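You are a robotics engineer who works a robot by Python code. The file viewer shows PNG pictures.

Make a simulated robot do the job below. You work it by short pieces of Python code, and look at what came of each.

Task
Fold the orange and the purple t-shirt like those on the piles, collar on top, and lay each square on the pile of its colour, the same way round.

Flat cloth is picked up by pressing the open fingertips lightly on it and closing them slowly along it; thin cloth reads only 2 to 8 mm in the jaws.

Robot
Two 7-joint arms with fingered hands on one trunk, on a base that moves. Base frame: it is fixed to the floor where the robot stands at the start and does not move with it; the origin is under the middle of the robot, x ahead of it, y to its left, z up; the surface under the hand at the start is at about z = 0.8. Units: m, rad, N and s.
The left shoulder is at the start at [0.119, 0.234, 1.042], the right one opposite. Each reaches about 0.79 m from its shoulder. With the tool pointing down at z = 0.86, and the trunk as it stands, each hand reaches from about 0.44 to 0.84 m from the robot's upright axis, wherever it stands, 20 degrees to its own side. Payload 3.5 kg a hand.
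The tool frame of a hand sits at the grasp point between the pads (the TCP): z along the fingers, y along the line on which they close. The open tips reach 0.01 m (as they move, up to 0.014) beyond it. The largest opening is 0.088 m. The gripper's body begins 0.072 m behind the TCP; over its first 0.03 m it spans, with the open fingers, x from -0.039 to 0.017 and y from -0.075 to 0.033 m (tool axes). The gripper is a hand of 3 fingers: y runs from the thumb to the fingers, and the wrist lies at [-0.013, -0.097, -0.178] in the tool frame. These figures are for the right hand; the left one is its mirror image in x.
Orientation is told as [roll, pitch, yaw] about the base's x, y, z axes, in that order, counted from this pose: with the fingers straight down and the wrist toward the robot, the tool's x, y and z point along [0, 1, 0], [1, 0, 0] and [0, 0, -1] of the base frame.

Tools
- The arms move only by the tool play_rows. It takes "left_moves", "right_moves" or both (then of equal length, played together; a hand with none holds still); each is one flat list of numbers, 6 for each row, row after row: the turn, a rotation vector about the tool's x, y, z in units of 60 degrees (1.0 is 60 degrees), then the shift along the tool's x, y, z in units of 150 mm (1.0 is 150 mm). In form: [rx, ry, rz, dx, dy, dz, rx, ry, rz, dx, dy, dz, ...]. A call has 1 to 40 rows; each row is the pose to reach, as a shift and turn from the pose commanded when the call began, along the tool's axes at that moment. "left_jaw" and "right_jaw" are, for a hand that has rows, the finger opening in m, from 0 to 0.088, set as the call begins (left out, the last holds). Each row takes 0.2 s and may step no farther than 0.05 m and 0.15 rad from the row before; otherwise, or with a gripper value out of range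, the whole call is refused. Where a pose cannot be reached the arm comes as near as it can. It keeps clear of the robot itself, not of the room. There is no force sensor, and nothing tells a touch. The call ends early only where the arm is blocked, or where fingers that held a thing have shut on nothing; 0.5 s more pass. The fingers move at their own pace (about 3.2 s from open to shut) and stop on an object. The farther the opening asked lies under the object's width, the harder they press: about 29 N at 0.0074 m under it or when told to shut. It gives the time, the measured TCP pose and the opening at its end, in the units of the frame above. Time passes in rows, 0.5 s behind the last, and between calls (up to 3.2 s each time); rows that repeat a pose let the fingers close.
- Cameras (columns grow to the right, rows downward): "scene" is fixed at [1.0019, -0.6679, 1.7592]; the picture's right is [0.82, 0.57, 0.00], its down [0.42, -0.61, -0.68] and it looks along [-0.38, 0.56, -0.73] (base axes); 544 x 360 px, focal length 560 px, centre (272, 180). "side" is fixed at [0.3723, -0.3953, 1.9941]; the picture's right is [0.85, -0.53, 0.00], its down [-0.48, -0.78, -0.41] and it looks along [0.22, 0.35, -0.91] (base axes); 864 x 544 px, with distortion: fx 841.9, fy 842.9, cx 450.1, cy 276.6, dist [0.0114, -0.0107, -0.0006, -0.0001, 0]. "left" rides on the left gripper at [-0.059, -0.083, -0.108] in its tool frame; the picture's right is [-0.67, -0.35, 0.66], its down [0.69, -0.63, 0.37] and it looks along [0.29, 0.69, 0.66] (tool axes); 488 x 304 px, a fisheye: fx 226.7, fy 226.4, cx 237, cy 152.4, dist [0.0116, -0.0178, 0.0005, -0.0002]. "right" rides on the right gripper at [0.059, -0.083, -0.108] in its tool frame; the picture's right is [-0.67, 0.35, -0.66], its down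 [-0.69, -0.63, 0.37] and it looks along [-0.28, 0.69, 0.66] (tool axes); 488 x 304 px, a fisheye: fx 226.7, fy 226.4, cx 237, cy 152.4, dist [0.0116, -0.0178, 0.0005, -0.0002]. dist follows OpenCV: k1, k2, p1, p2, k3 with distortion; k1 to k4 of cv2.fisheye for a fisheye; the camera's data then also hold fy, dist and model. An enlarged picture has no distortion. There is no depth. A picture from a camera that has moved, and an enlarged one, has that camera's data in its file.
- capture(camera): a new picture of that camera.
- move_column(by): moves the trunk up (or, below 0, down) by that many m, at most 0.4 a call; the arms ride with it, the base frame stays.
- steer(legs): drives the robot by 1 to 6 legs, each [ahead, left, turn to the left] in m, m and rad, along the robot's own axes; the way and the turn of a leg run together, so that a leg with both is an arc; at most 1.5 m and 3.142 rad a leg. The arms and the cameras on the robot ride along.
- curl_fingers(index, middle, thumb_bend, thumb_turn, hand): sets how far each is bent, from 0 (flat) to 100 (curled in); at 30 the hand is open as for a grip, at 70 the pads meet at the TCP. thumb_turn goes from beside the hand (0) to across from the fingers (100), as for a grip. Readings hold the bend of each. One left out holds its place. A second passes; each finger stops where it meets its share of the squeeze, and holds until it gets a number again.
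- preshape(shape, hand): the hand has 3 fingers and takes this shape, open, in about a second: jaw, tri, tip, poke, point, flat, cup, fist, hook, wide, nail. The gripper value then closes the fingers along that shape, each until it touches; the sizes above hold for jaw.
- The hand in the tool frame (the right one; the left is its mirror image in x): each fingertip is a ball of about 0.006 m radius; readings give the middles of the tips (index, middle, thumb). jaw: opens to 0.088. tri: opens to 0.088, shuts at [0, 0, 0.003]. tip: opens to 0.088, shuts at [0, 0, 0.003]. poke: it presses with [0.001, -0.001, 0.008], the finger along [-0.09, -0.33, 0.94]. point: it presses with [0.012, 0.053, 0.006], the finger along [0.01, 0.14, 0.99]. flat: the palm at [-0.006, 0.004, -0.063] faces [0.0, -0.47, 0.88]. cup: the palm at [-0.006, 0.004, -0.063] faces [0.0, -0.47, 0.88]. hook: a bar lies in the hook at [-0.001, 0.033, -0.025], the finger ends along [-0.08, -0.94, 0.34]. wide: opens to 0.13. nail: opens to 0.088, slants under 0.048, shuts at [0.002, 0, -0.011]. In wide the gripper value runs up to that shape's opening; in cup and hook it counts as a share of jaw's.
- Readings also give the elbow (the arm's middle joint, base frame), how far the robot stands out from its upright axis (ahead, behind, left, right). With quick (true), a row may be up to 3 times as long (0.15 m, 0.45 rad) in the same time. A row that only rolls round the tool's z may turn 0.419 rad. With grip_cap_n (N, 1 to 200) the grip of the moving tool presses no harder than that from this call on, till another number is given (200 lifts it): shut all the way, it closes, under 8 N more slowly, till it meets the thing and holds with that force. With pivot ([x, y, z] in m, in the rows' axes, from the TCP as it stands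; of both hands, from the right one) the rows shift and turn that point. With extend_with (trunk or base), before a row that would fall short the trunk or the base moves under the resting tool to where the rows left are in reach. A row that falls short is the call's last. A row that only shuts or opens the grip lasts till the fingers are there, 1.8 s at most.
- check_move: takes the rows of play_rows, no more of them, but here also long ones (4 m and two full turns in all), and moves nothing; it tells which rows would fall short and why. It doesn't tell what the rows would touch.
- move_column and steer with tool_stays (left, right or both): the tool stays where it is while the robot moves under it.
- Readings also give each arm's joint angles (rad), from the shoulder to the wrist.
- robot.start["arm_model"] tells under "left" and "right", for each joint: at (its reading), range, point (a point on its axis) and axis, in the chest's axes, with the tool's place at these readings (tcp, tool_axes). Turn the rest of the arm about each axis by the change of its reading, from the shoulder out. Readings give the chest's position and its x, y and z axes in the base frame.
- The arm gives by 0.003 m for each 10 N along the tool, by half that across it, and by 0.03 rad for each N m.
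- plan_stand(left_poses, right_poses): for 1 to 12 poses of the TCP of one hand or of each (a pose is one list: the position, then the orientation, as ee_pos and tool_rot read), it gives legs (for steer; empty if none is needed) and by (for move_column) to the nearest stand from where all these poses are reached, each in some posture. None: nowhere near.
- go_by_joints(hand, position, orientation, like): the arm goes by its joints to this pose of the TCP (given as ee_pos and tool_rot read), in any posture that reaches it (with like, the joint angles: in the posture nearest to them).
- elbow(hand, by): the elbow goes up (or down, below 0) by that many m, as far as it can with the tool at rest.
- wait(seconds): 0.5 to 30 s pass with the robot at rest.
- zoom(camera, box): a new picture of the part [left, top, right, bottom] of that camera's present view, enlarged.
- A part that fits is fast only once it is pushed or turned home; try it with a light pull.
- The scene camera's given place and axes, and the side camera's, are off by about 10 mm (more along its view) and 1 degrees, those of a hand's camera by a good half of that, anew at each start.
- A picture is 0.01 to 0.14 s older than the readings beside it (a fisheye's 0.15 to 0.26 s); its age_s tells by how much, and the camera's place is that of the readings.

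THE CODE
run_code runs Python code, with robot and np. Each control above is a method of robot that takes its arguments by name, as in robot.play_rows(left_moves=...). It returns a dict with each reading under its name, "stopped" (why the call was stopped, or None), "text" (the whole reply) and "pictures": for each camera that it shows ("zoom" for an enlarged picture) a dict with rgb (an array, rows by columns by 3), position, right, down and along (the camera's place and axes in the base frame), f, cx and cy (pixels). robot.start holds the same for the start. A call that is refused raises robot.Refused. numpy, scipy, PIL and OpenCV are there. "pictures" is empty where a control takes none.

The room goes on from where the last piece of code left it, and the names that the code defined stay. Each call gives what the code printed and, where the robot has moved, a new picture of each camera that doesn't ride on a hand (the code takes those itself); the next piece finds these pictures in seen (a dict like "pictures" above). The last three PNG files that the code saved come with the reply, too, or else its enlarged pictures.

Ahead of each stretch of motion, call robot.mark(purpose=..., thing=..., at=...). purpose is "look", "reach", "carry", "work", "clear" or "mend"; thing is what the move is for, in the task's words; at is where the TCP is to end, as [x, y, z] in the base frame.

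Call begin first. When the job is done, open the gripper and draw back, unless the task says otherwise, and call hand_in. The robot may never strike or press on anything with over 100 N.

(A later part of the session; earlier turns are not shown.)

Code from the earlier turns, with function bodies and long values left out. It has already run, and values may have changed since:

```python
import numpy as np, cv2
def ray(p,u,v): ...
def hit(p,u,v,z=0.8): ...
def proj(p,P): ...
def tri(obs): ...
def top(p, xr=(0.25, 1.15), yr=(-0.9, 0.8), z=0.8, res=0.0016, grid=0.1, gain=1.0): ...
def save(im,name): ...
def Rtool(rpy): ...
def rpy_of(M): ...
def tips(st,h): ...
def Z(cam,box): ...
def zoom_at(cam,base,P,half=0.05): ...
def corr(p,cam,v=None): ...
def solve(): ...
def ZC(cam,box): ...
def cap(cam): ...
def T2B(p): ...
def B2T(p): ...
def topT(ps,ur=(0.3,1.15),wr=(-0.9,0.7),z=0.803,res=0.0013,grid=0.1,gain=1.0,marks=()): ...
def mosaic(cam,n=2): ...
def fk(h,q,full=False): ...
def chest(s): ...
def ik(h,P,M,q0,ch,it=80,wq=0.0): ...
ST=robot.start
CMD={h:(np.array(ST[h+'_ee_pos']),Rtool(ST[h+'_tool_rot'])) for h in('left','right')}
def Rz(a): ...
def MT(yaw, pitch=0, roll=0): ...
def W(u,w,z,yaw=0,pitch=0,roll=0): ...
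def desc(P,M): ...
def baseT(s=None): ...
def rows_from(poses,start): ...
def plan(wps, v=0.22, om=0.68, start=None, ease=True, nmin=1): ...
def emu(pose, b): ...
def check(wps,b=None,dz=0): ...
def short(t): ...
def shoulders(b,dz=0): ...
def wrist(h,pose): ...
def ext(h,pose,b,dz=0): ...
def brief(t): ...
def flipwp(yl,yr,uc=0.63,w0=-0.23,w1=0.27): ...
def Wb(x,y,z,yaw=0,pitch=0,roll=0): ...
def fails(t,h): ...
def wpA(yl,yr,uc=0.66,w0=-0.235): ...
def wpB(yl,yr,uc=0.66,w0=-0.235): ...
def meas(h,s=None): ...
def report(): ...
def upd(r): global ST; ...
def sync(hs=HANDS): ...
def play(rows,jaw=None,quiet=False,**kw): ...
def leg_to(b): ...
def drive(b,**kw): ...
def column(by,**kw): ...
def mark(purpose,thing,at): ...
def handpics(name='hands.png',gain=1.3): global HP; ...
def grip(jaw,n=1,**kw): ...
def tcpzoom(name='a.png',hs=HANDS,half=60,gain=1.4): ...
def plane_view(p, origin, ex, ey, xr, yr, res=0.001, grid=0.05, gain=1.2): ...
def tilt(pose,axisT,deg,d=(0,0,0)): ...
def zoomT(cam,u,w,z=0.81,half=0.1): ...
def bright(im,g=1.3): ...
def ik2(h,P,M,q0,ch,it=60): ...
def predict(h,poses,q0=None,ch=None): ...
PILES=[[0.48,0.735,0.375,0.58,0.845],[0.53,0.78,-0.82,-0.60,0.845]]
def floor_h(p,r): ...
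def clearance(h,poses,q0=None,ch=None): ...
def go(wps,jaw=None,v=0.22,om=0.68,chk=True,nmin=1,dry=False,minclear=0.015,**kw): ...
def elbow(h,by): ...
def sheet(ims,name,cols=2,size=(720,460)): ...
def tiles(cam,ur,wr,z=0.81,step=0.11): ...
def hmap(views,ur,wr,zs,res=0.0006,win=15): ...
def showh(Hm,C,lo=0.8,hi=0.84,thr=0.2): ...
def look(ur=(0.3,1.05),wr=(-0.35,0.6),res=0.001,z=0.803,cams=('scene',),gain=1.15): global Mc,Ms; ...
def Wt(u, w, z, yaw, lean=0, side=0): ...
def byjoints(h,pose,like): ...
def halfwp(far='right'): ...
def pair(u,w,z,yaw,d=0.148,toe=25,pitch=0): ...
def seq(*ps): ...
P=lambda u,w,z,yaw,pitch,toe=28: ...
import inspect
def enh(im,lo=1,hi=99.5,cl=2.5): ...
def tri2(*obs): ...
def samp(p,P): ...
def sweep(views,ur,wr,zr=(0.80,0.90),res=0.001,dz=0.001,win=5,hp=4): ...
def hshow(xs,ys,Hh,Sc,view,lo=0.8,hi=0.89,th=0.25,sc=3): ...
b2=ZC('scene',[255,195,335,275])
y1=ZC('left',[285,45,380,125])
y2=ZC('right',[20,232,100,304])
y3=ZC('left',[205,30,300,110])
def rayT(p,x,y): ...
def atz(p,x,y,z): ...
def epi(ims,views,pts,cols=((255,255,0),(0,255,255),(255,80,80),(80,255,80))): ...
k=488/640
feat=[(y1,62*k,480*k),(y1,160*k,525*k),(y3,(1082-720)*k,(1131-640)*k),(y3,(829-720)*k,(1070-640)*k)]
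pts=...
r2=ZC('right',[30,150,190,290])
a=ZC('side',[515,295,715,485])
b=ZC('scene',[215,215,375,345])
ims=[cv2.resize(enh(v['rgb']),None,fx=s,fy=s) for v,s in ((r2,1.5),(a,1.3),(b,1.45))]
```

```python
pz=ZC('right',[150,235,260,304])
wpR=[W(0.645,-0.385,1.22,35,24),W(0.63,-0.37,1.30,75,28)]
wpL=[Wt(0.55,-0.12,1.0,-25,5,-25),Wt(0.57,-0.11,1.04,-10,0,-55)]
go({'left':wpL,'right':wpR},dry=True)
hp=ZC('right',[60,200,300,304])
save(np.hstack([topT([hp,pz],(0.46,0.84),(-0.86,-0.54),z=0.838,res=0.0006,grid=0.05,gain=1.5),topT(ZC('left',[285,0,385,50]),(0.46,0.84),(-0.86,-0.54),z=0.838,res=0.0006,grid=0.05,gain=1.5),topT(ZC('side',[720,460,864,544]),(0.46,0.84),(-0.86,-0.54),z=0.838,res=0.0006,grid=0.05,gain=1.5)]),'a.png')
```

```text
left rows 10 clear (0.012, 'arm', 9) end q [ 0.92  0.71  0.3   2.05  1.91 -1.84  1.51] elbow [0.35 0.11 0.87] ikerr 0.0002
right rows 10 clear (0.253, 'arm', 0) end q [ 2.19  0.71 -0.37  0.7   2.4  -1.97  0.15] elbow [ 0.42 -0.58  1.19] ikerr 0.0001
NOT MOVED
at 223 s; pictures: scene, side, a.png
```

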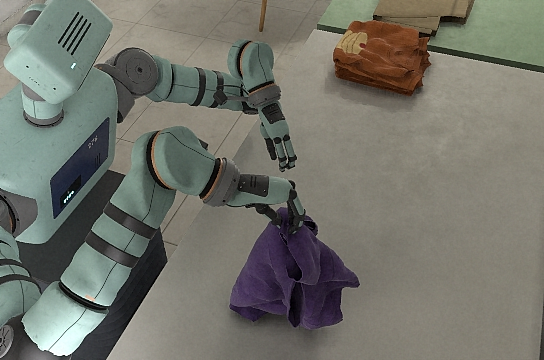

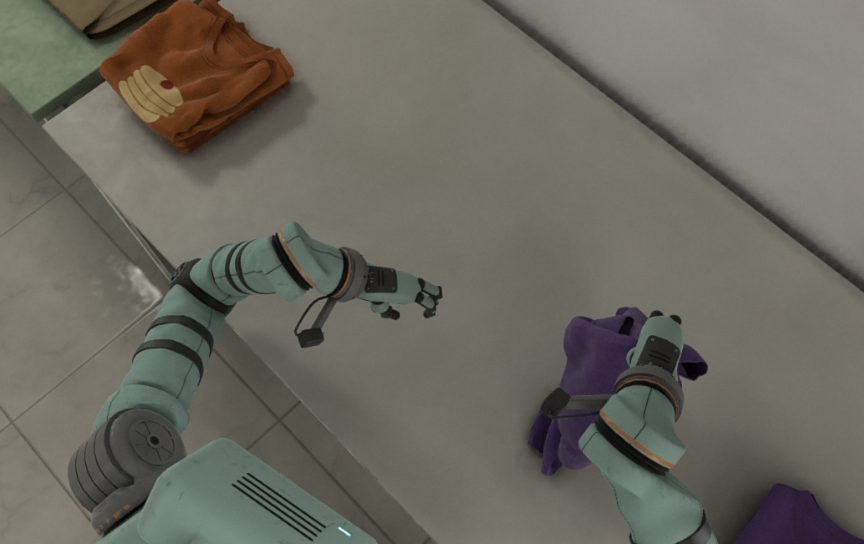

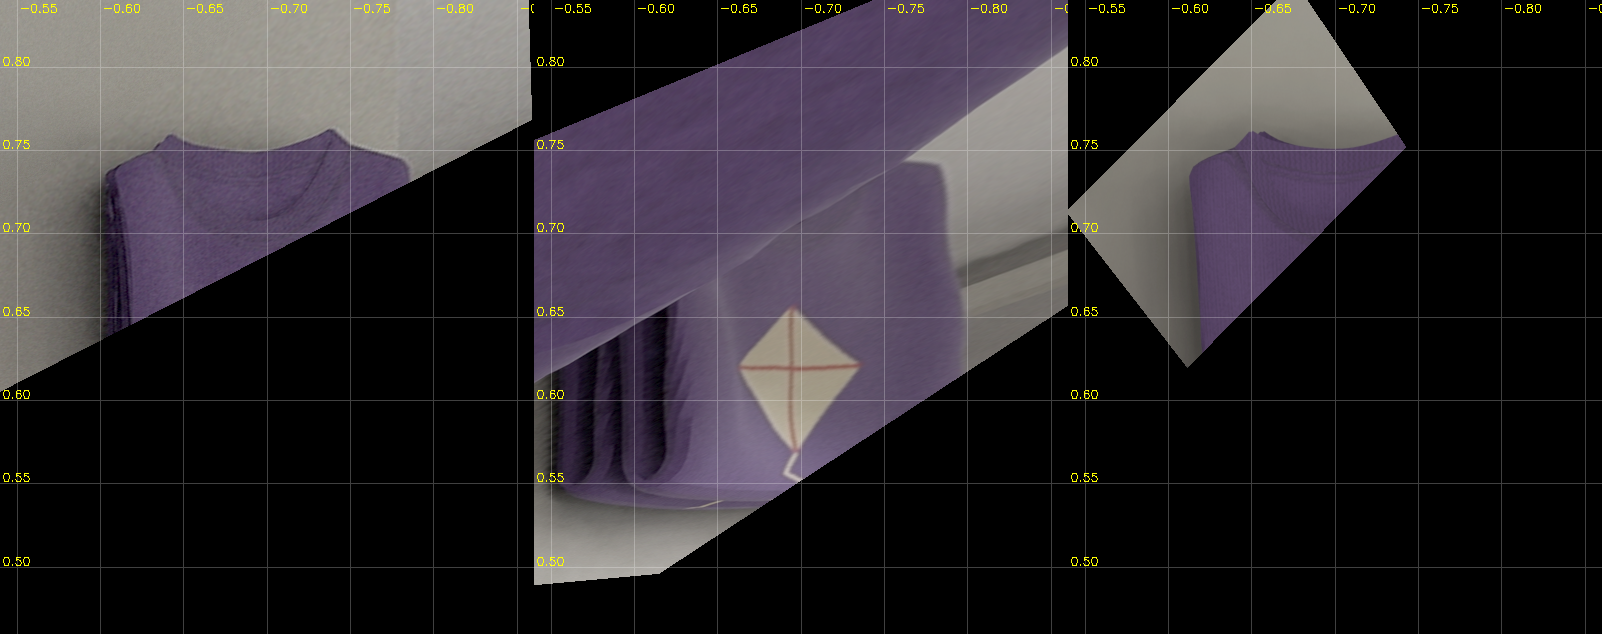

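```python
PILES[1]=[0.53,0.765,-0.80,-0.61,0.842] if len(PILES)>1 and PILES[1][2]<-0.5 else PILES[1]
print(PILES)
wpR=[W(0.635,-0.385,1.22,35,28),W(0.61,-0.37,1.30,70,38)]
for L2 in [Wt(0.56,-0.12,1.08,-10,0,-45),Wt(0.56,-0.12,1.10,-20,0,-55),Wt(0.56,-0.12,1.08,-25,-10,-50)]:
    go({'left':[Wt(0.545,-0.125,1.03,-30,5,-22),L2],'right':wpR},dry=True)
```

```text
[[0.48, 0.735, 0.375, 0.58, 0.845], [0.53, 0.765, -0.8, -0.61, 0.842]]
left rows 9 clear (0.045, 'arm', 0) end q [ 1.11  0.91  0.15  2.03  2.01 -1.91  1.65] elbow [0.37 0.13 0.94] ikerr 0.0001
right rows 9 clear (0.253, 'arm', 0) end q [ 1.97  0.82 -0.29  1.16  2.27 -1.66  0.26] elbow [ 0.43 -0.63  1.13] ikerr 0.0
dry ok
left rows 9 clear (0.046, 'arm', 8) end q [ 1.06  0.75  0.3   2.01  2.   -1.83  1.44] elbow [0.37 0.11 0.9 ] ikerr 0.0
right rows 9 clear (0.253, 'arm', 0) end q [ 1.97  0.82 -0.29  1.16  2.27 -1.66  0.26] elbow [ 0.43 -0.63  1.13] ikerr 0.0
dry ok
left rows 9 clear (0.046, 'arm', 0) end q [ 1.09  0.78  0.24  1.87  2.2  -1.9   1.29] elbow [0.38 0.11 0.91] ikerr 0.0002
right rows 9 clear (0.252, 'arm', 0) end q [ 1.97  0.82 -0.29  1.16  2.27 -1.66  0.26] elbow [ 0.43 -0.63  1.13] ikerr 0.0
dry ok
at 223 s; pictures: scene, side
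```

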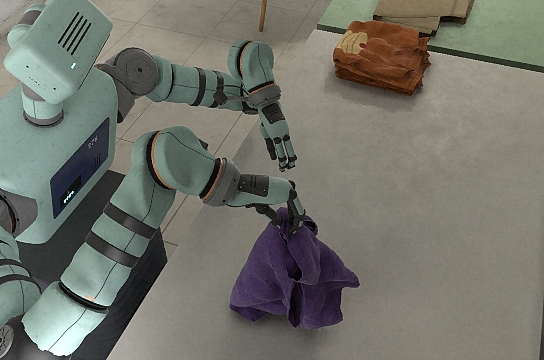

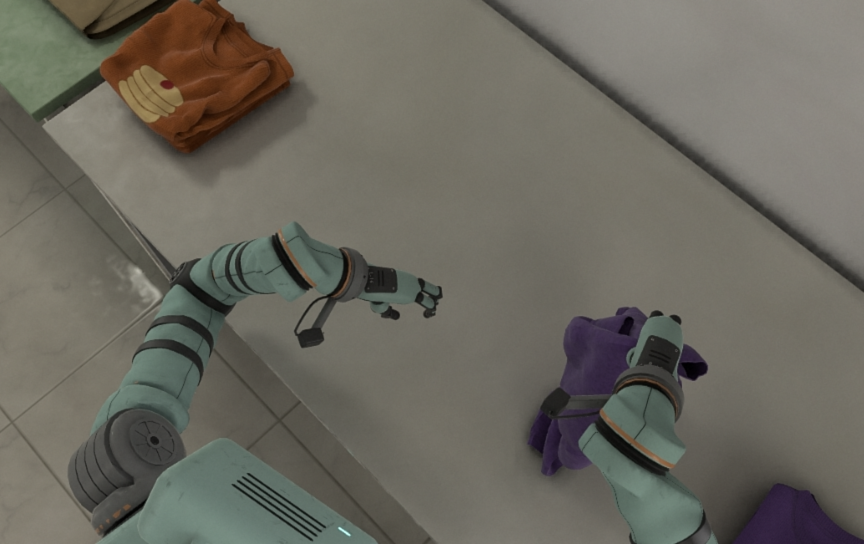

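```python
mark('work','purple t-shirt',[0.61,-0.37,1.31])
wpR=[W(0.635,-0.385,1.22,35,28),W(0.61,-0.37,1.31,70,38)]
if go({'left':[Wt(0.545,-0.115,1.03,-30,5,-22),Wt(0.56,-0.10,1.085,-14,0,-48)],'right':wpR},jaw={'left':0.05}):
    handpics()
    y1=ZC('left',[260,60,488,290]);b=ZC('scene',[150,80,400,340])
    sheet([enh(y1['rgb'],cl=1.8),enh(b['rgb'],cl=1.8)],'a.png',2,(800,780))
```

```text
t 225.7 stopped None base [ 0.041 -0.295 -0.539] trunk [-0.122, 0.333]
left [0.56, -0.1002, 1.0848, -9.4, 10.6, -47.3] err [ 0.  -0.2 -0.2] grip 0.0486 bend [48.0, 47.0, 49.0, 100.0] q [1.056, 0.892, 0.258, 2.018, 2.054, -1.881, 1.531]
right [0.6098, -0.3711, 1.3104, 69.8, 38.3, 0.0] err [-0.2 -1.1  0.4] grip 0.0 bend [68.0, 71.0, 68.0, 100.0] q [2.0, 0.815, -0.276, 1.14, 2.264, -1.681, 0.278]
at 227 s; pictures: scene, side, hands.png, a.png
```

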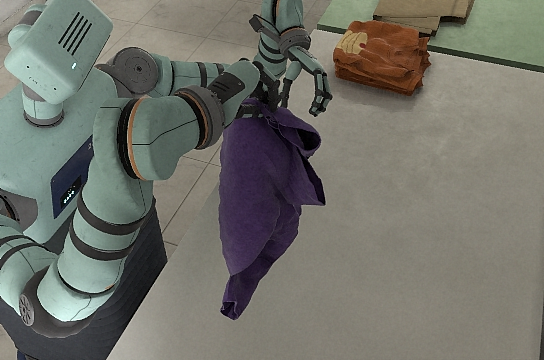

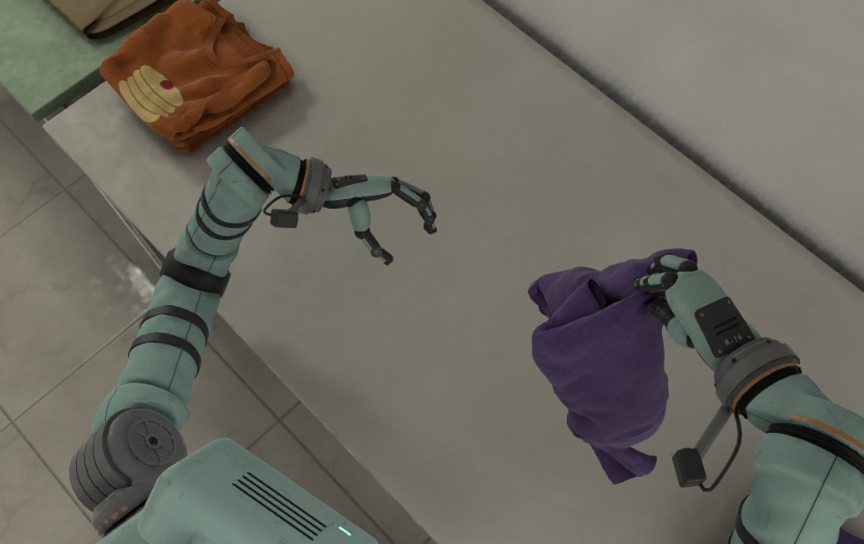

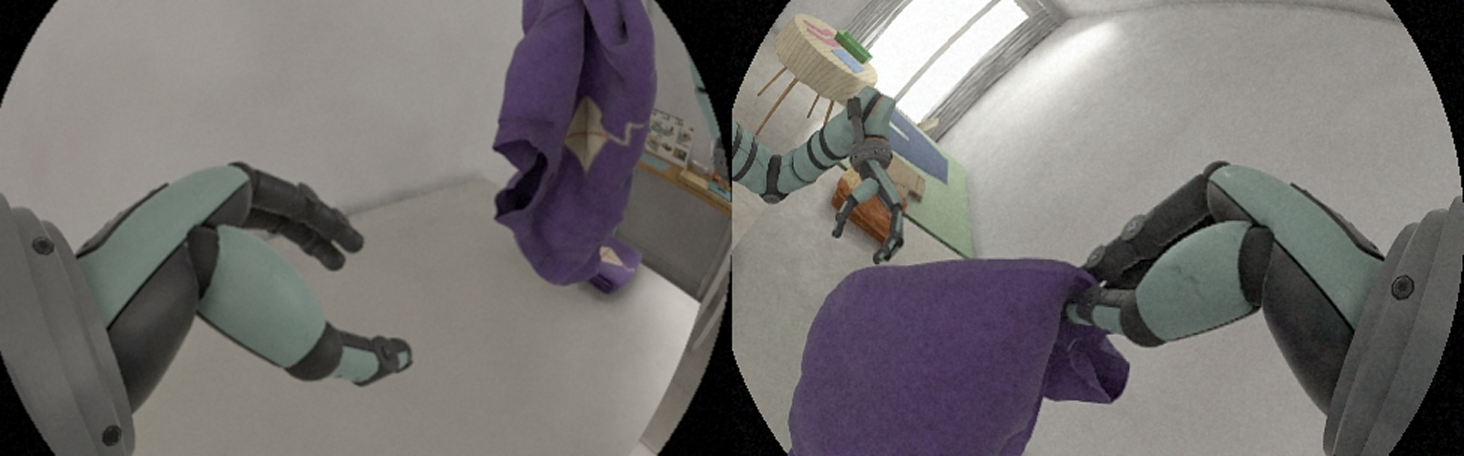

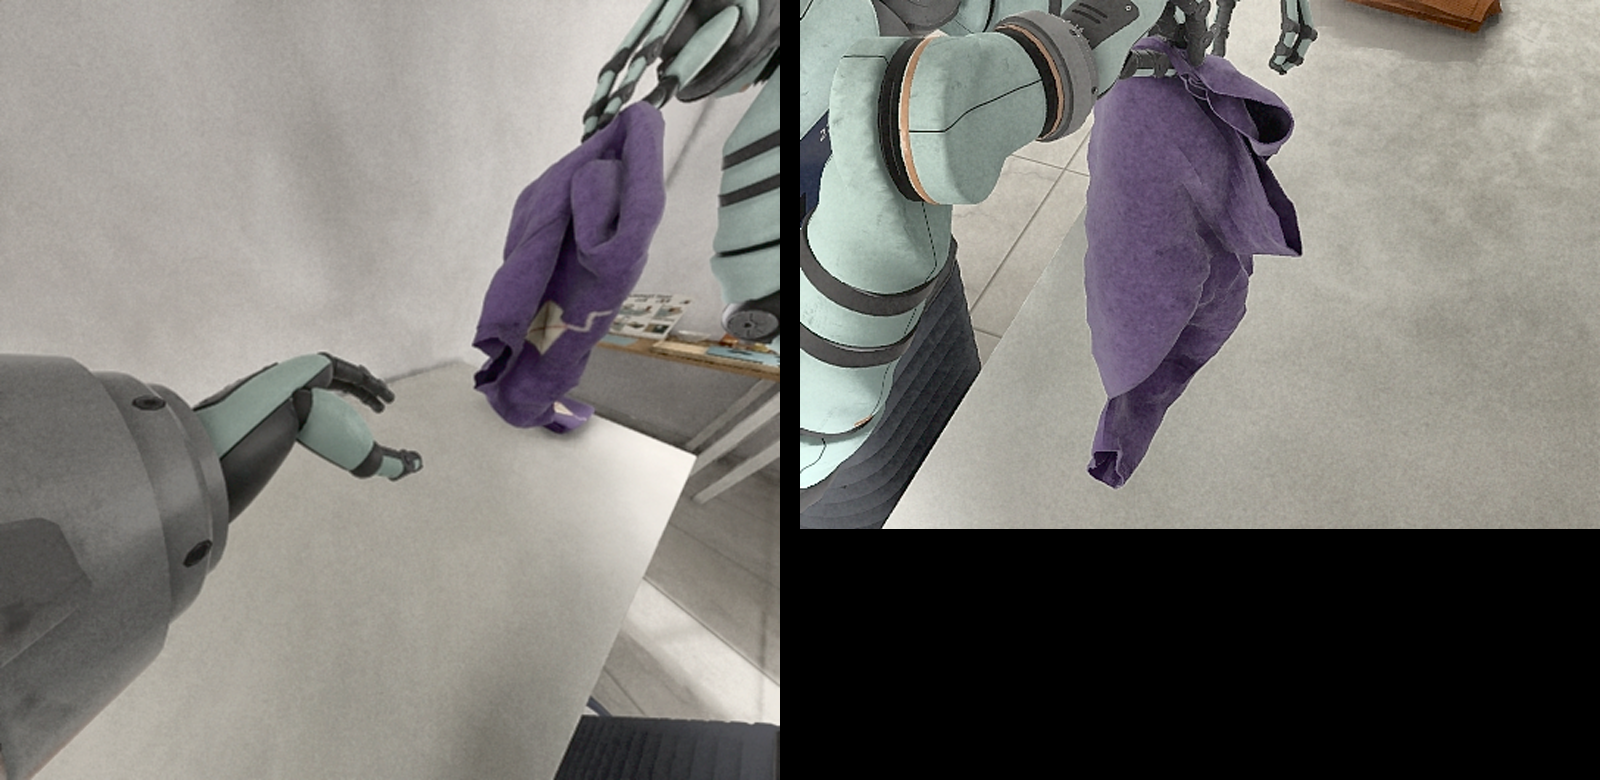

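```python
y1=ZC('left',[320,80,435,200]);y2=ZC('left',[325,0,445,110]);b=ZC('scene',[205,190,325,330]);a=ZC('side',[515,240,715,495])
sheet([enh(x['rgb'],cl=2.2) for x in (y1,y2,b,a)],'a.png',2,(800,720))
print(B2T(y1['position']))
```

```text
[ 0.46718702 -0.04487378  1.18446589]
at 228 s; pictures: a.png
```

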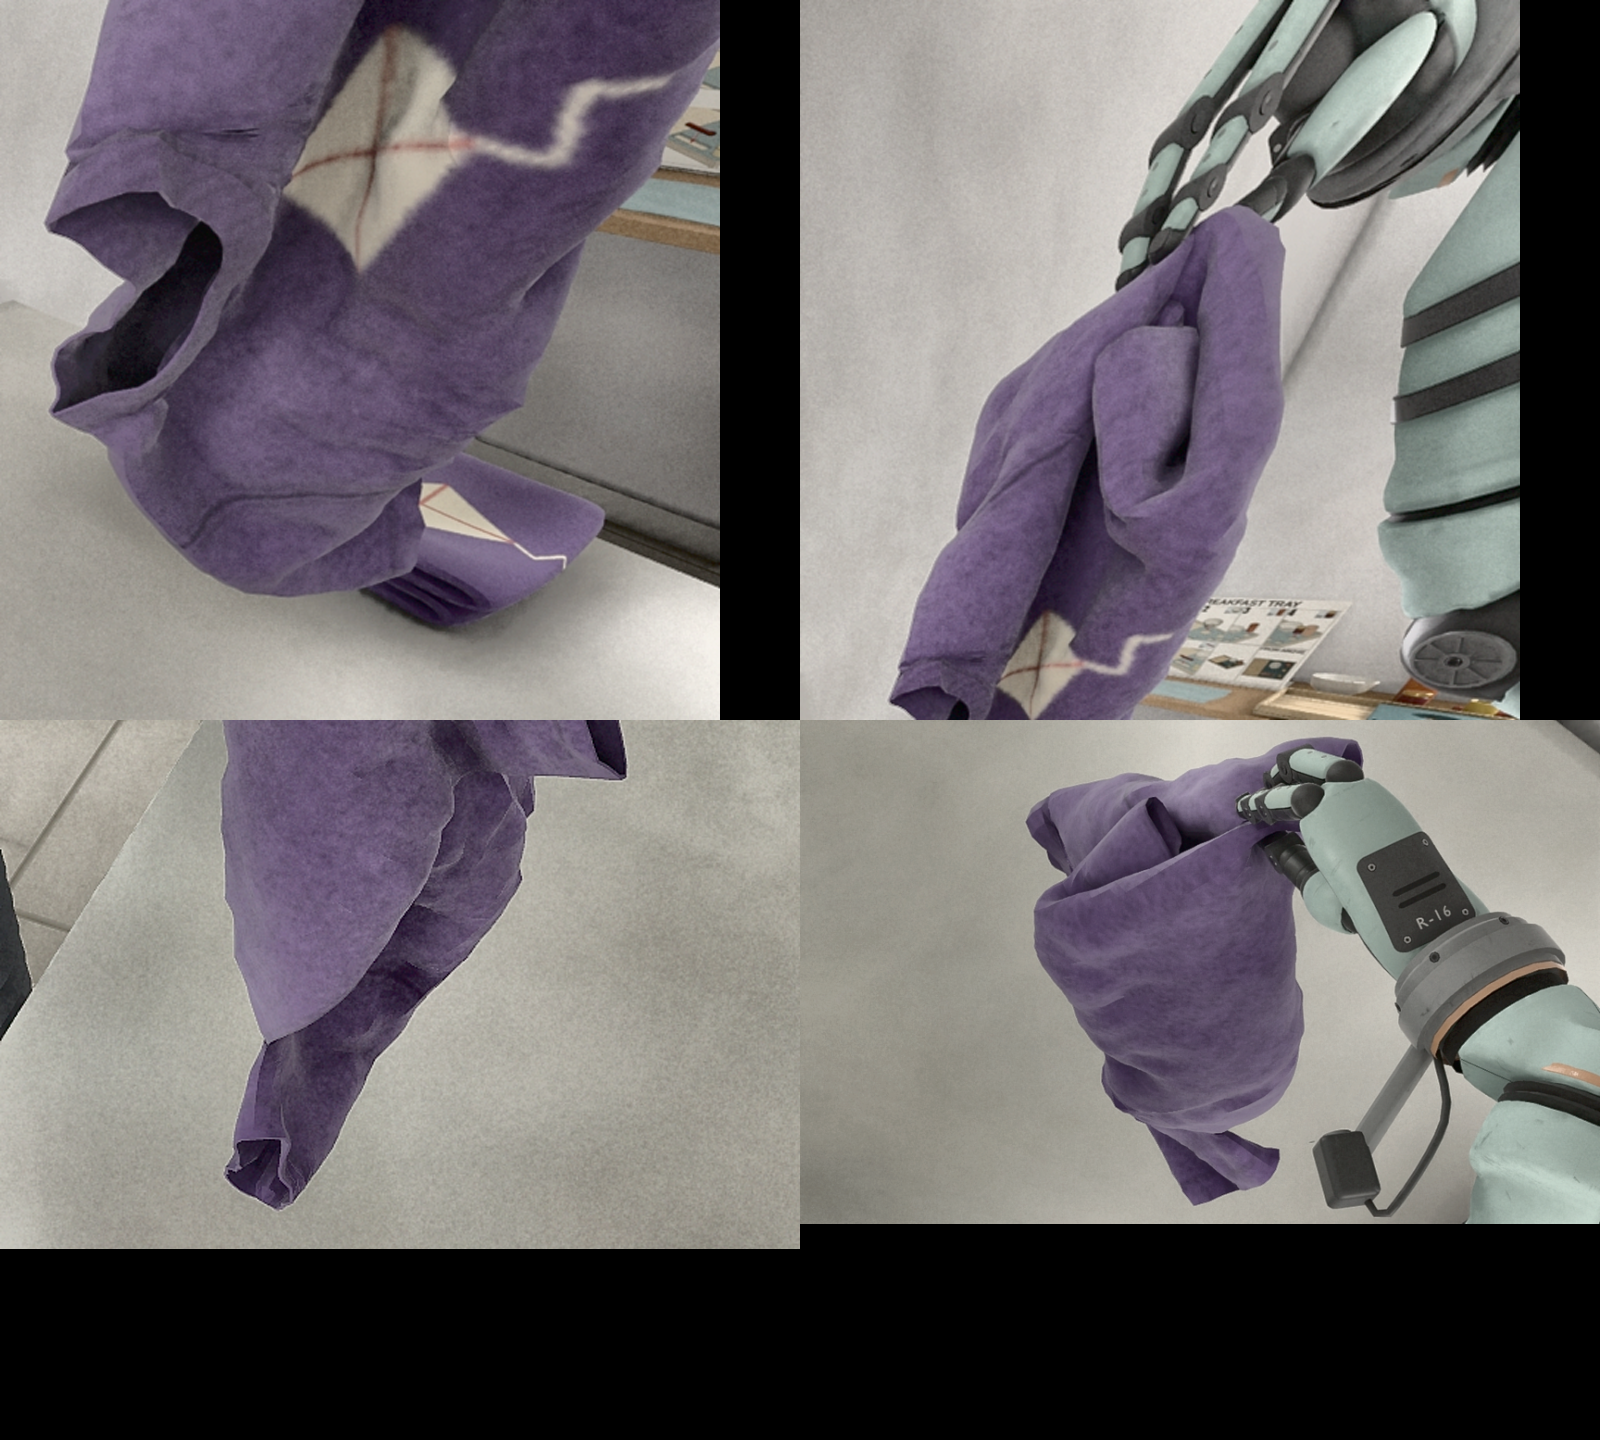

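```python
def atw(p,x,y,w):
    o,d=rayT(p,x,y);return o+d*(w-o[1])/d[1]
k=488/720
feat=[(y1,185*k,548*k),(y1,52*k,412*k),(y1,108*k,455*k),(y1,265*k,596*k)]
pts=[[(atw(p,x,y,w),f'{w:.2f}') for w in np.arange(-0.26,-0.40,-0.02)] for (p,x,y) in feat]
for ps in pts: print([q.round(3).tolist() for q,_ in ps])
r2=ZC('right',[20,160,230,304])
ims=[cv2.resize(enh(v['rgb']),None,fx=s,fy=s) for v,s in ((b,1.9),(a,1.2))];epi(ims,(b,a),pts)
save(ims[0],'a.png');save(ims[1],'b.png')
```

```text
[[0.56, -0.26, 1.027], [0.569, -0.28, 1.012], [0.577, -0.3, 0.997], [0.586, -0.32, 0.982], [0.595, -0.34, 0.968], [0.603, -0.36, 0.953], [0.612, -0.38, 0.938], [0.62, -0.4, 0.924]]
[[0.613, -0.26, 1.047], [0.626, -0.28, 1.034], [0.64, -0.3, 1.021], [0.653, -0.32, 1.008], [0.667, -0.34, 0.995], [0.68, -0.36, 0.983], [0.694, -0.38, 0.97], [0.707, -0.4, 0.957]]
[[0.59, -0.26, 1.042], [0.602, -0.28, 1.029], [0.613, -0.3, 1.016], [0.625, -0.32, 1.003], [0.636, -0.34, 0.989], [0.648, -0.36, 0.976], [0.659, -0.38, 0.963], [0.67, -0.4, 0.95]]
[[0.537, -0.26, 1.026], [0.543, -0.28, 1.011], [0.55, -0.3, 0.997], [0.556, -0.32, 0.982], [0.563, -0.34, 0.967], [0.569, -0.36, 0.953], [0.576, -0.38, 0.938], [0.582, -0.4, 0.923]]
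at 228 s; pictures: a.png, b.png
```

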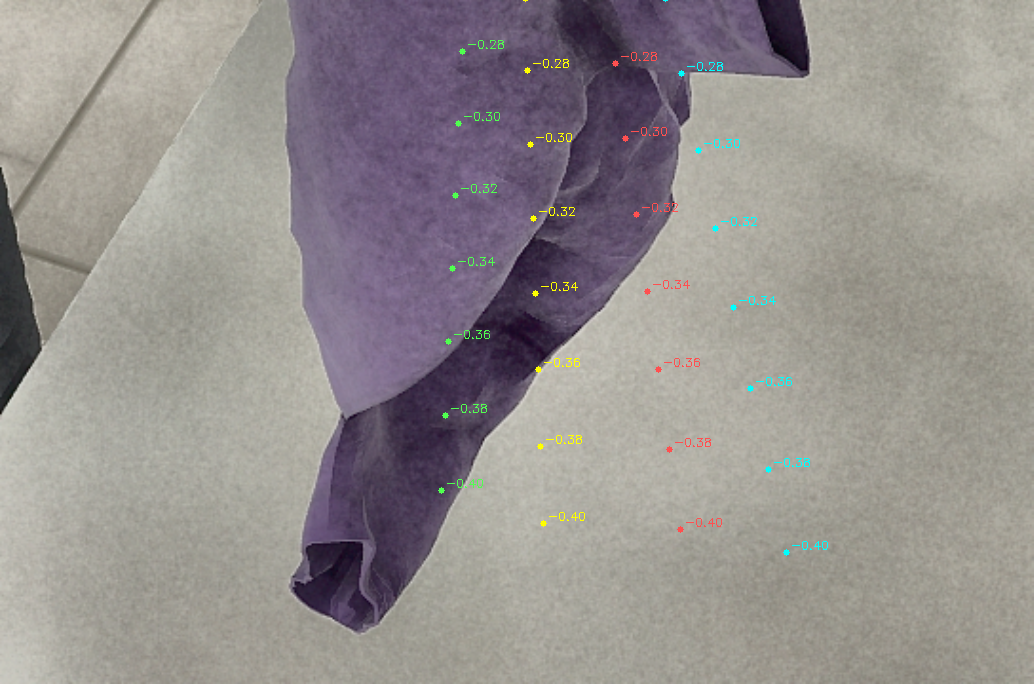

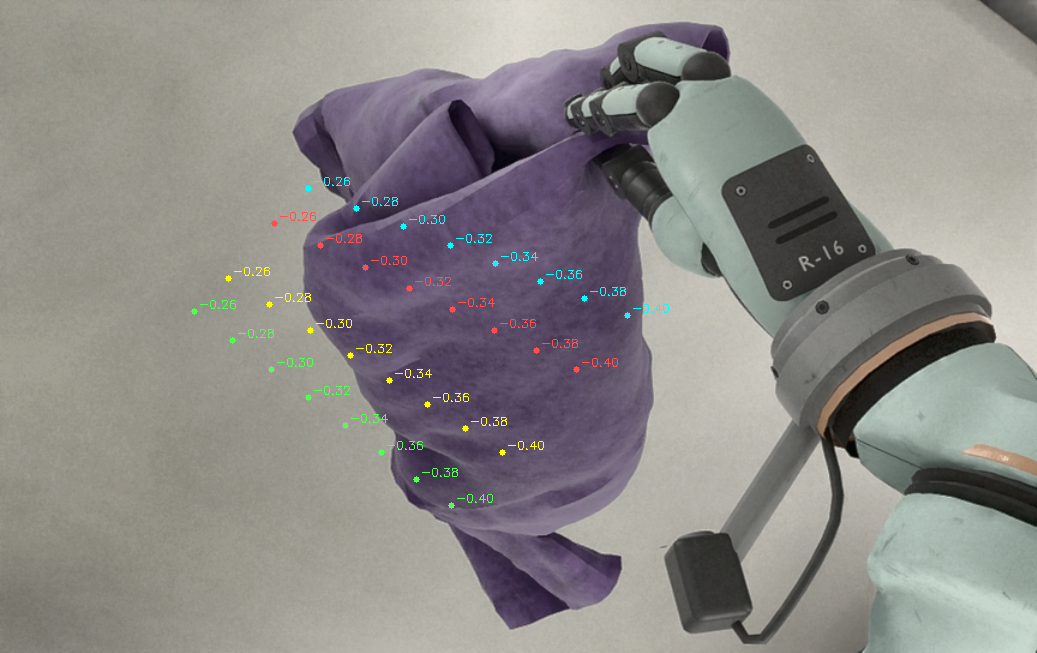

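```python
GA=Wt(0.598,-0.375,0.971,-12,0,-62)
pre=lambda p,d:(p[0]-d*p[1][:,2],p[1])
print(B2T(GA[1][:,2]),B2T(GA[1][:,1]))
y1_old=y1
if go({'left':[pre(GA,0.10),GA]},dry=True):
    mark('reach','purple t-shirt',[0.598,-0.375,0.971])
    go({'left':[pre(GA,0.085)]},jaw={'left':0.06},v=0.16)
    handpics()
    y1=ZC('left',[190,130,350,290]);b=ZC('scene',[185,170,335,330])
    ims=[cv2.resize(enh(v['rgb']),None,fx=s,fy=s) for v,s in ((y1,1.6),(b,1.4))];epi(ims,(y1,b),pts)
    sheet(ims,'a.png',2,(790,780))
```

```text
[ 0.         -0.88294759 -0.46947156] [ 0.9781476  -0.09760863  0.18357513]
left rows 8 clear (-0.045, 'arm', 7) end q [ 1.    0.1  -0.22  1.93  1.01 -1.44  1.44] elbow [ 0.36 -0.08  0.81] ikerr 0.0
NOT MOVED
at 228 s; pictures: scene, side
```

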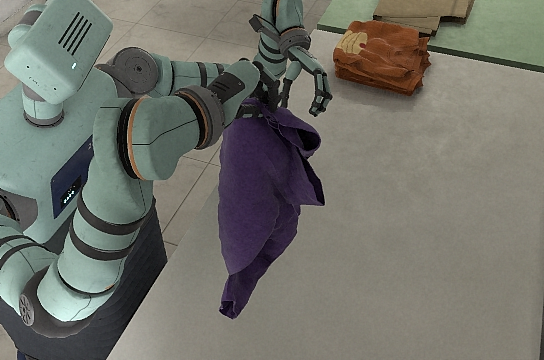

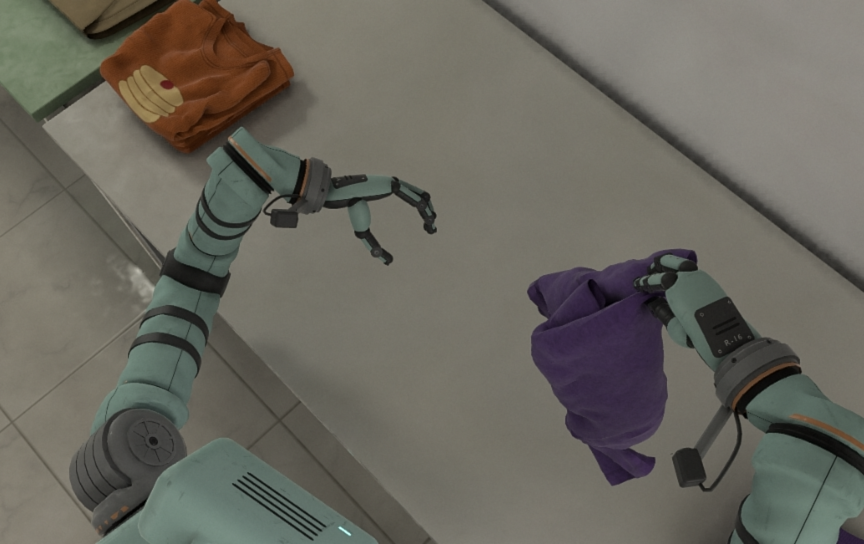

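```python
for d,Rp in [((0,0.10,0.08),W(0.61,-0.27,1.39,70,38)),((-0.03,0.10,0.09),W(0.58,-0.27,1.40,68,48)),((-0.02,0.08,0.11),W(0.59,-0.29,1.42,66,52))]:
    G=Wt(0.598+d[0],-0.375+d[1],0.971+d[2],-12,0,-60)
    print(d,round(ext('right',Rp,baseT()),3));go({'left':[pre(G,0.10),G],'right':[Rp,Rp]},dry=True)
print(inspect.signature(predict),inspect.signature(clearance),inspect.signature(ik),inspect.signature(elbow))
```

```text
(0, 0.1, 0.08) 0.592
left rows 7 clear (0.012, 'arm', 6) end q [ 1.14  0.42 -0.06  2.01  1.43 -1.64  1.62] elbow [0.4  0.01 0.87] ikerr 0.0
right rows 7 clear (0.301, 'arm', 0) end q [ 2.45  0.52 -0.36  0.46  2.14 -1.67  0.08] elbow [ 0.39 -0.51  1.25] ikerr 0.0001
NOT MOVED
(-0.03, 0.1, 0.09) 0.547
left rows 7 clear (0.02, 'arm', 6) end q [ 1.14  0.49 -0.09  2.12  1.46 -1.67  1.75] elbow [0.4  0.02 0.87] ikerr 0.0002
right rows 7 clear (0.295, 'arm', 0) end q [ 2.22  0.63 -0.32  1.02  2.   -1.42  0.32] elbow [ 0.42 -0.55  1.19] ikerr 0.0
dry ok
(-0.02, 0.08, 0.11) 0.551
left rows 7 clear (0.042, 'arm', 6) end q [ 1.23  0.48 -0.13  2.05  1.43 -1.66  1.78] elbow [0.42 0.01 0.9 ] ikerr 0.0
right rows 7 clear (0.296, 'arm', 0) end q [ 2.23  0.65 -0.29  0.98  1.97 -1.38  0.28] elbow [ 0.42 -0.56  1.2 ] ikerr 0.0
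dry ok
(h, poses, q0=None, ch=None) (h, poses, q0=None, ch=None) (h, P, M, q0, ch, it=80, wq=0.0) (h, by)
at 228 s; pictures: scene, side
```

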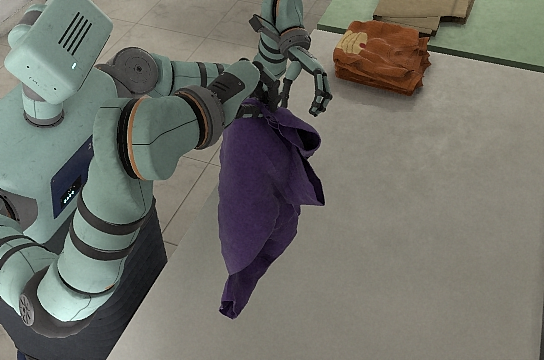

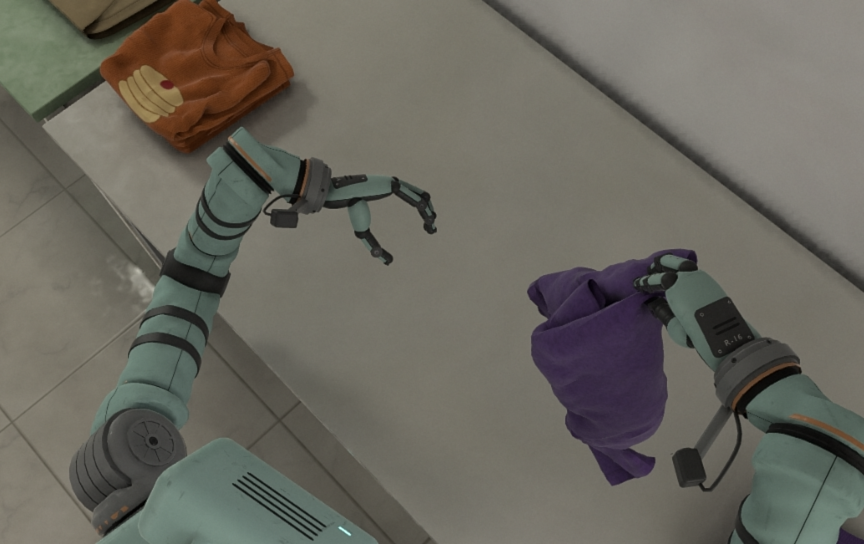

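```python
G=Wt(0.578,-0.295,1.081,-12,0,-60);Rp=W(0.59,-0.29,1.42,66,52)
mark('reach','purple t-shirt',[0.578,-0.295,1.081])
if go({'left':[pre(G,0.11)],'right':[Rp]},jaw={'left':0.06},v=0.12):
    handpics()
    y1=ZC('left',[230,90,410,270]);b=ZC('scene',[170,70,370,290]);a=ZC('side',[400,170,700,420])
    sheet([enh(y1['rgb']),enh(b['rgb']),enh(a['rgb'])],'a.png',2,(800,720))
```

```text
t 229.9 stopped None base [ 0.041 -0.295 -0.539] trunk [-0.122, 0.333]
left [0.5783, -0.2005, 1.1361, -6.2, 10.2, -59.5] err [ 0.3 -0.8  0.1] grip 0.0586 bend [43.0, 43.0, 44.0, 99.0] q [1.278, 0.705, 0.072, 1.998, 1.787, -1.752, 1.758]
right [0.5891, -0.2913, 1.4202, 65.9, 52.1, 0.3] err [-0.9 -1.3  0.2] grip 0.0 bend [68.0, 71.0, 69.0, 100.0] q [2.232, 0.663, -0.295, 1.004, 1.977, -1.386, 0.298]
at 231 s; pictures: scene, side, hands.png, a.png
```

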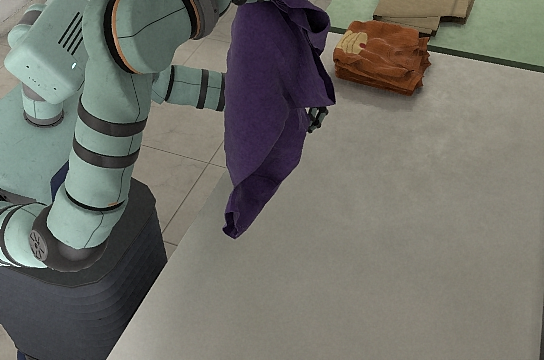

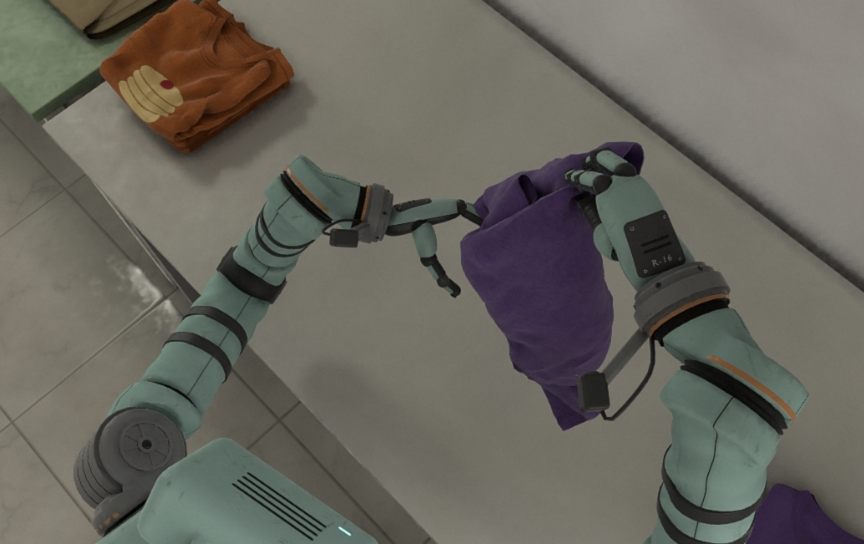

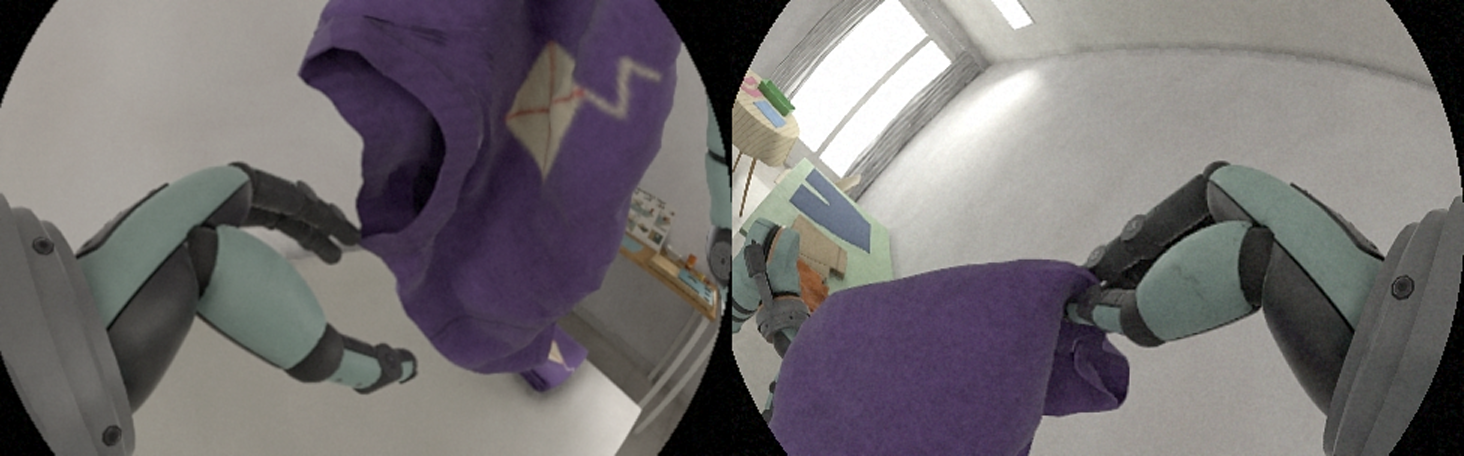

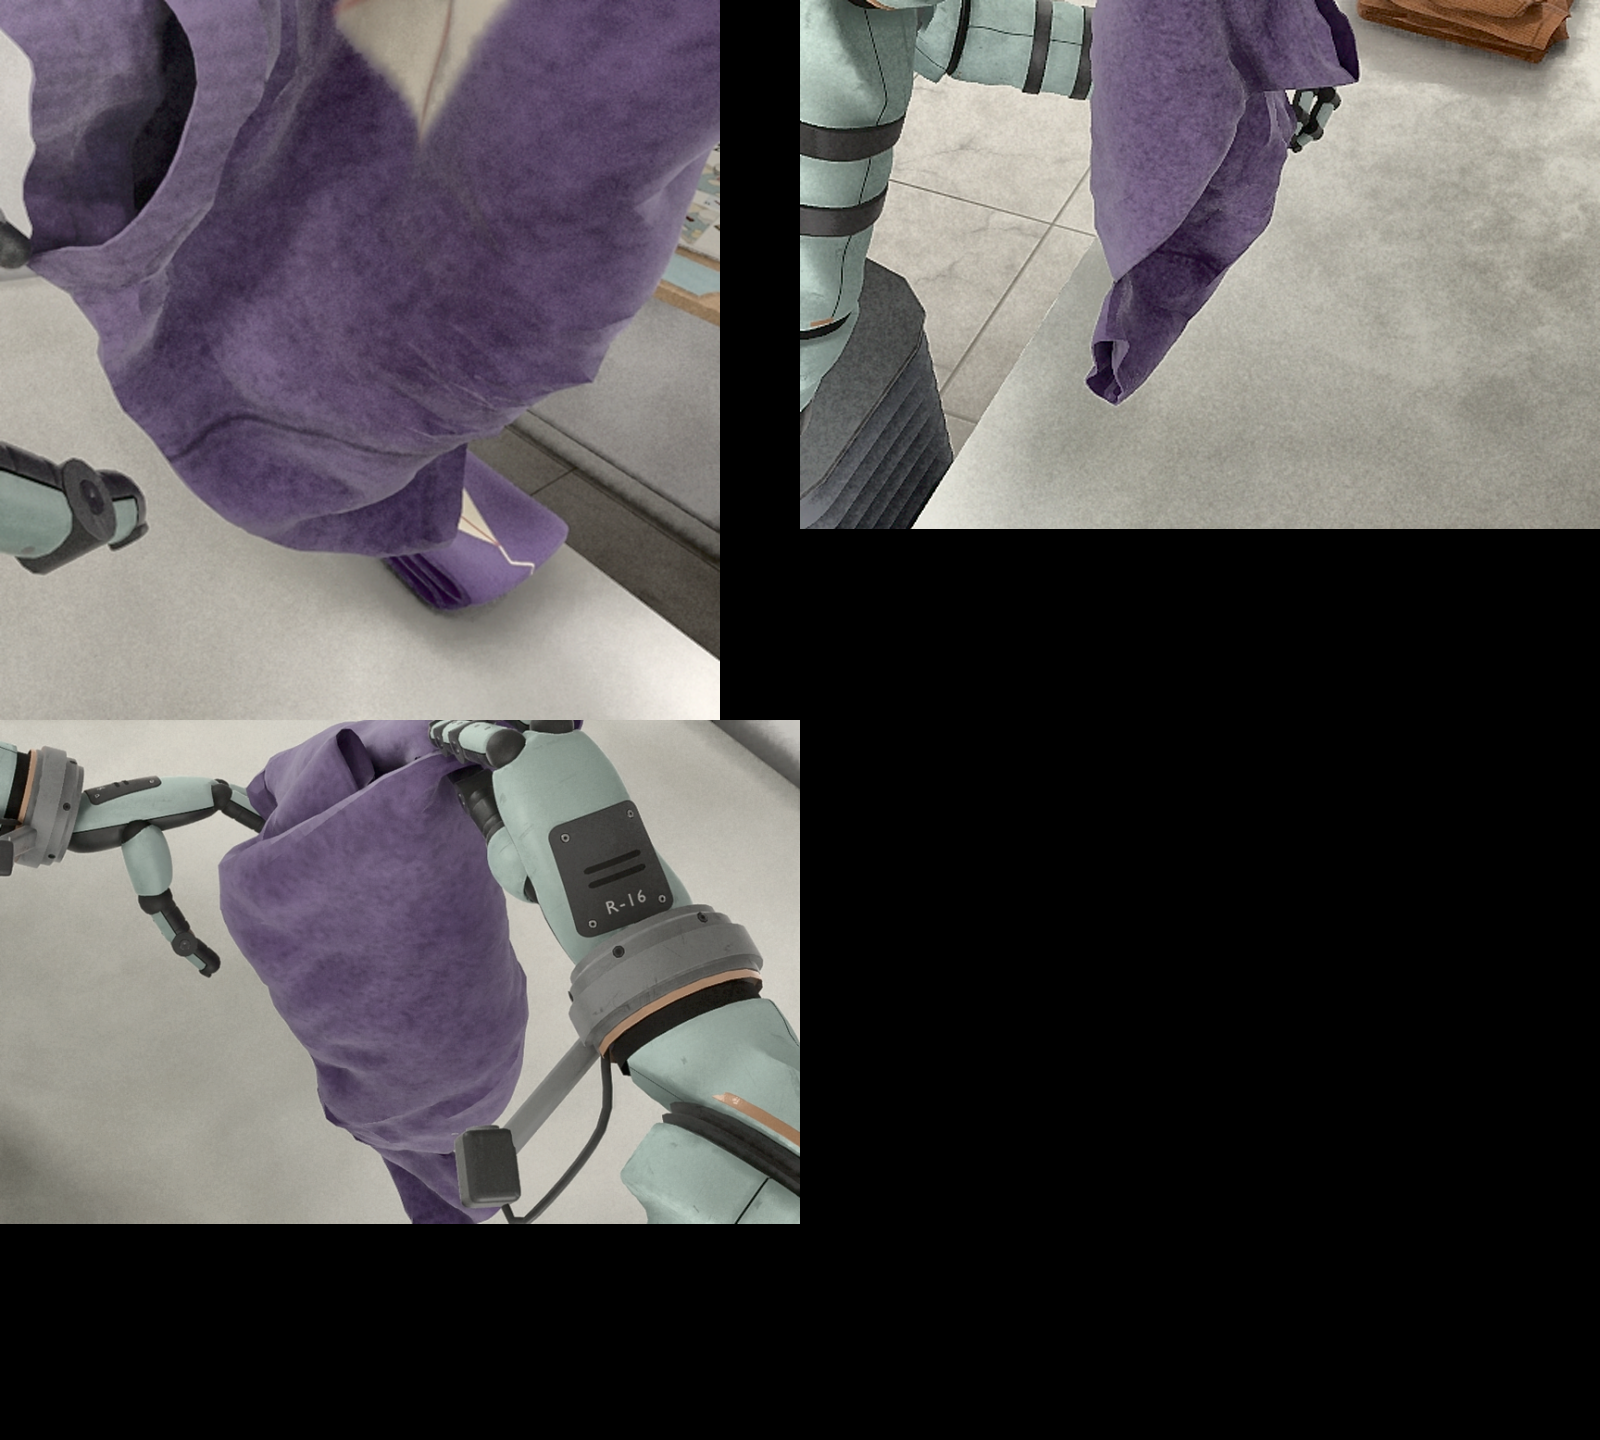

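```python
b=ZC('scene',[215,100,335,245]);k=488/720
feat=[(y1,168*k,458*k),(y1,28*k,264*k),(y1,98*k,352*k),(y1,275*k,546*k)]
pts=[[(atw(p,x,y,w),f'{w:.2f}') for w in np.arange(-0.20,-0.35,-0.02)] for (p,x,y) in feat]
for ps in pts: print([q.round(3).tolist() for q,_ in ps])
im=cv2.resize(enh(b['rgb'],cl=3),None,fx=2.4,fy=2.4,interpolation=cv2.INTER_CUBIC);epi([im],[b],pts);save(im,'a.png')
print([B2T(CMD['left'][0]+CMD['left'][1]@np.array(t)).round(3) for t in ST['left_fingertips']])
```

```text
[[0.538, -0.2, 1.147], [0.552, -0.22, 1.125], [0.566, -0.24, 1.104], [0.58, -0.26, 1.082], [0.594, -0.28, 1.06], [0.608, -0.3, 1.039], [0.622, -0.32, 1.017], [0.636, -0.34, 0.996]]
[[0.591, -0.2, 1.154], [0.62, -0.22, 1.134], [0.649, -0.24, 1.115], [0.678, -0.26, 1.095], [0.706, -0.28, 1.076], [0.735, -0.3, 1.056], [0.764, -0.32, 1.036], [0.792, -0.34, 1.017]]
[[0.562, -0.2, 1.152], [0.582, -0.22, 1.131], [0.603, -0.24, 1.111], [0.623, -0.26, 1.091], [0.644, -0.28, 1.071], [0.664, -0.3, 1.05], [0.685, -0.32, 1.03], [0.705, -0.34, 1.01]]
[[0.516, -0.2, 1.152], [0.524, -0.22, 1.131], [0.532, -0.24, 1.111], [0.54, -0.26, 1.091], [0.548, -0.28, 1.071], [0.557, -0.3, 1.05], [0.565, -0.32, 1.03], [0.573, -0.34, 1.01]]
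[array([ 0.613, -0.208,  1.144]), array([ 0.616, -0.202,  1.133]), array([ 0.543, -0.198,  1.128])]
at 231 s; pictures: a.png
```

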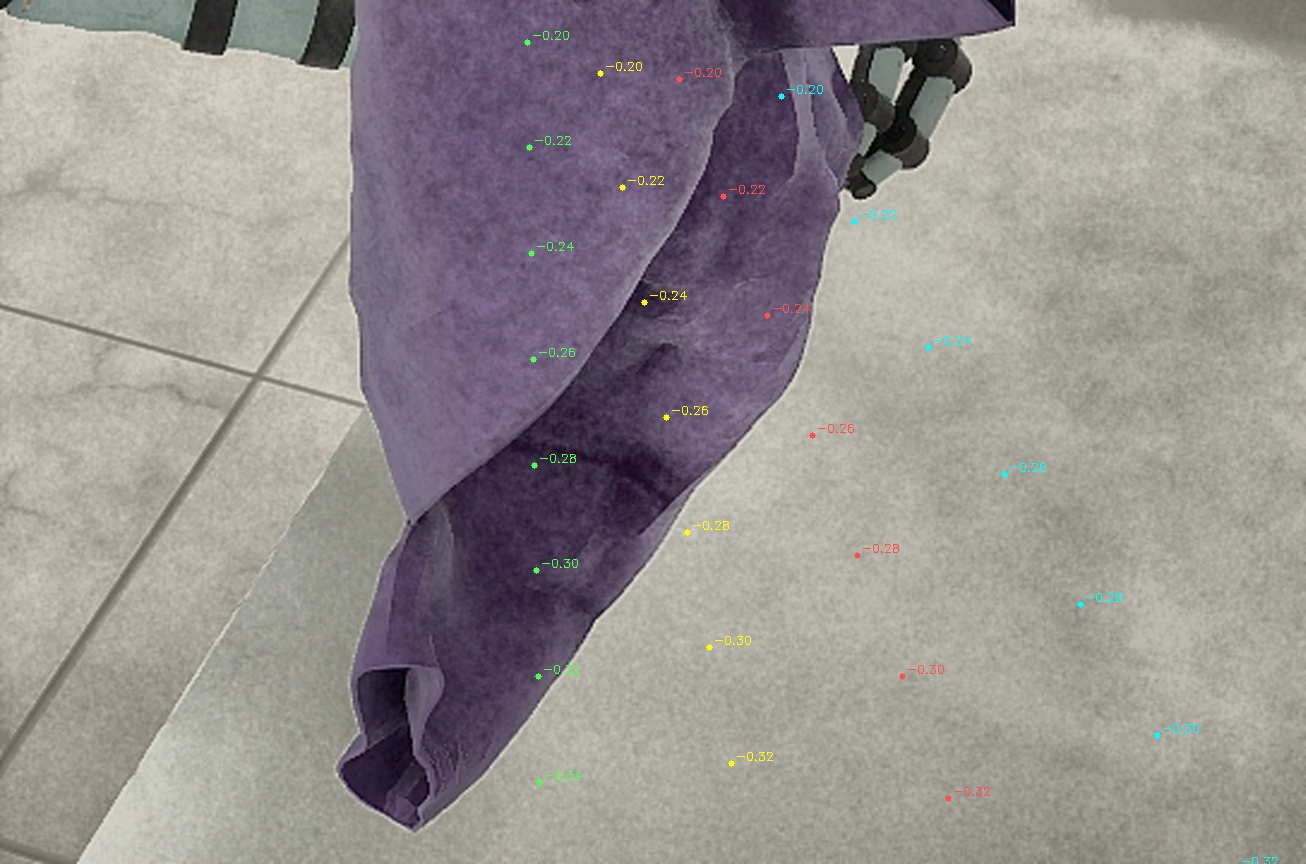

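```python
print(tri2((y1,(168*k,458*k)),(b,(680/2.4,495/2.4))),tri2((y1,(205*k,432*k)),(b,(625/2.4,462/2.4))),tri2((y1,(238*k,412*k)),(b,(560/2.4,450/2.4))))
G=Wt(0.583,-0.287,1.078,-22,0,-62)
mid=Wt(0.585,-0.235,1.098,-18,0,-61)
go({'left':[mid,G]},dry=True)
```

```text
(array([ 0.5896, -0.2735,  1.0676]), np.float64(0.0001)) (array([ 0.5799, -0.2796,  1.0843]), np.float64(0.0038)) (array([ 0.5706, -0.2883,  1.095 ]), np.float64(0.0095))
left rows 4 clear (0.01, 'arm', 3) end q [ 1.15  0.37 -0.02  2.04  1.43 -1.58  1.46] elbow [ 0.4  -0.01  0.87] ikerr 0.0
NOT MOVED
at 231 s; pictures: scene, side
```

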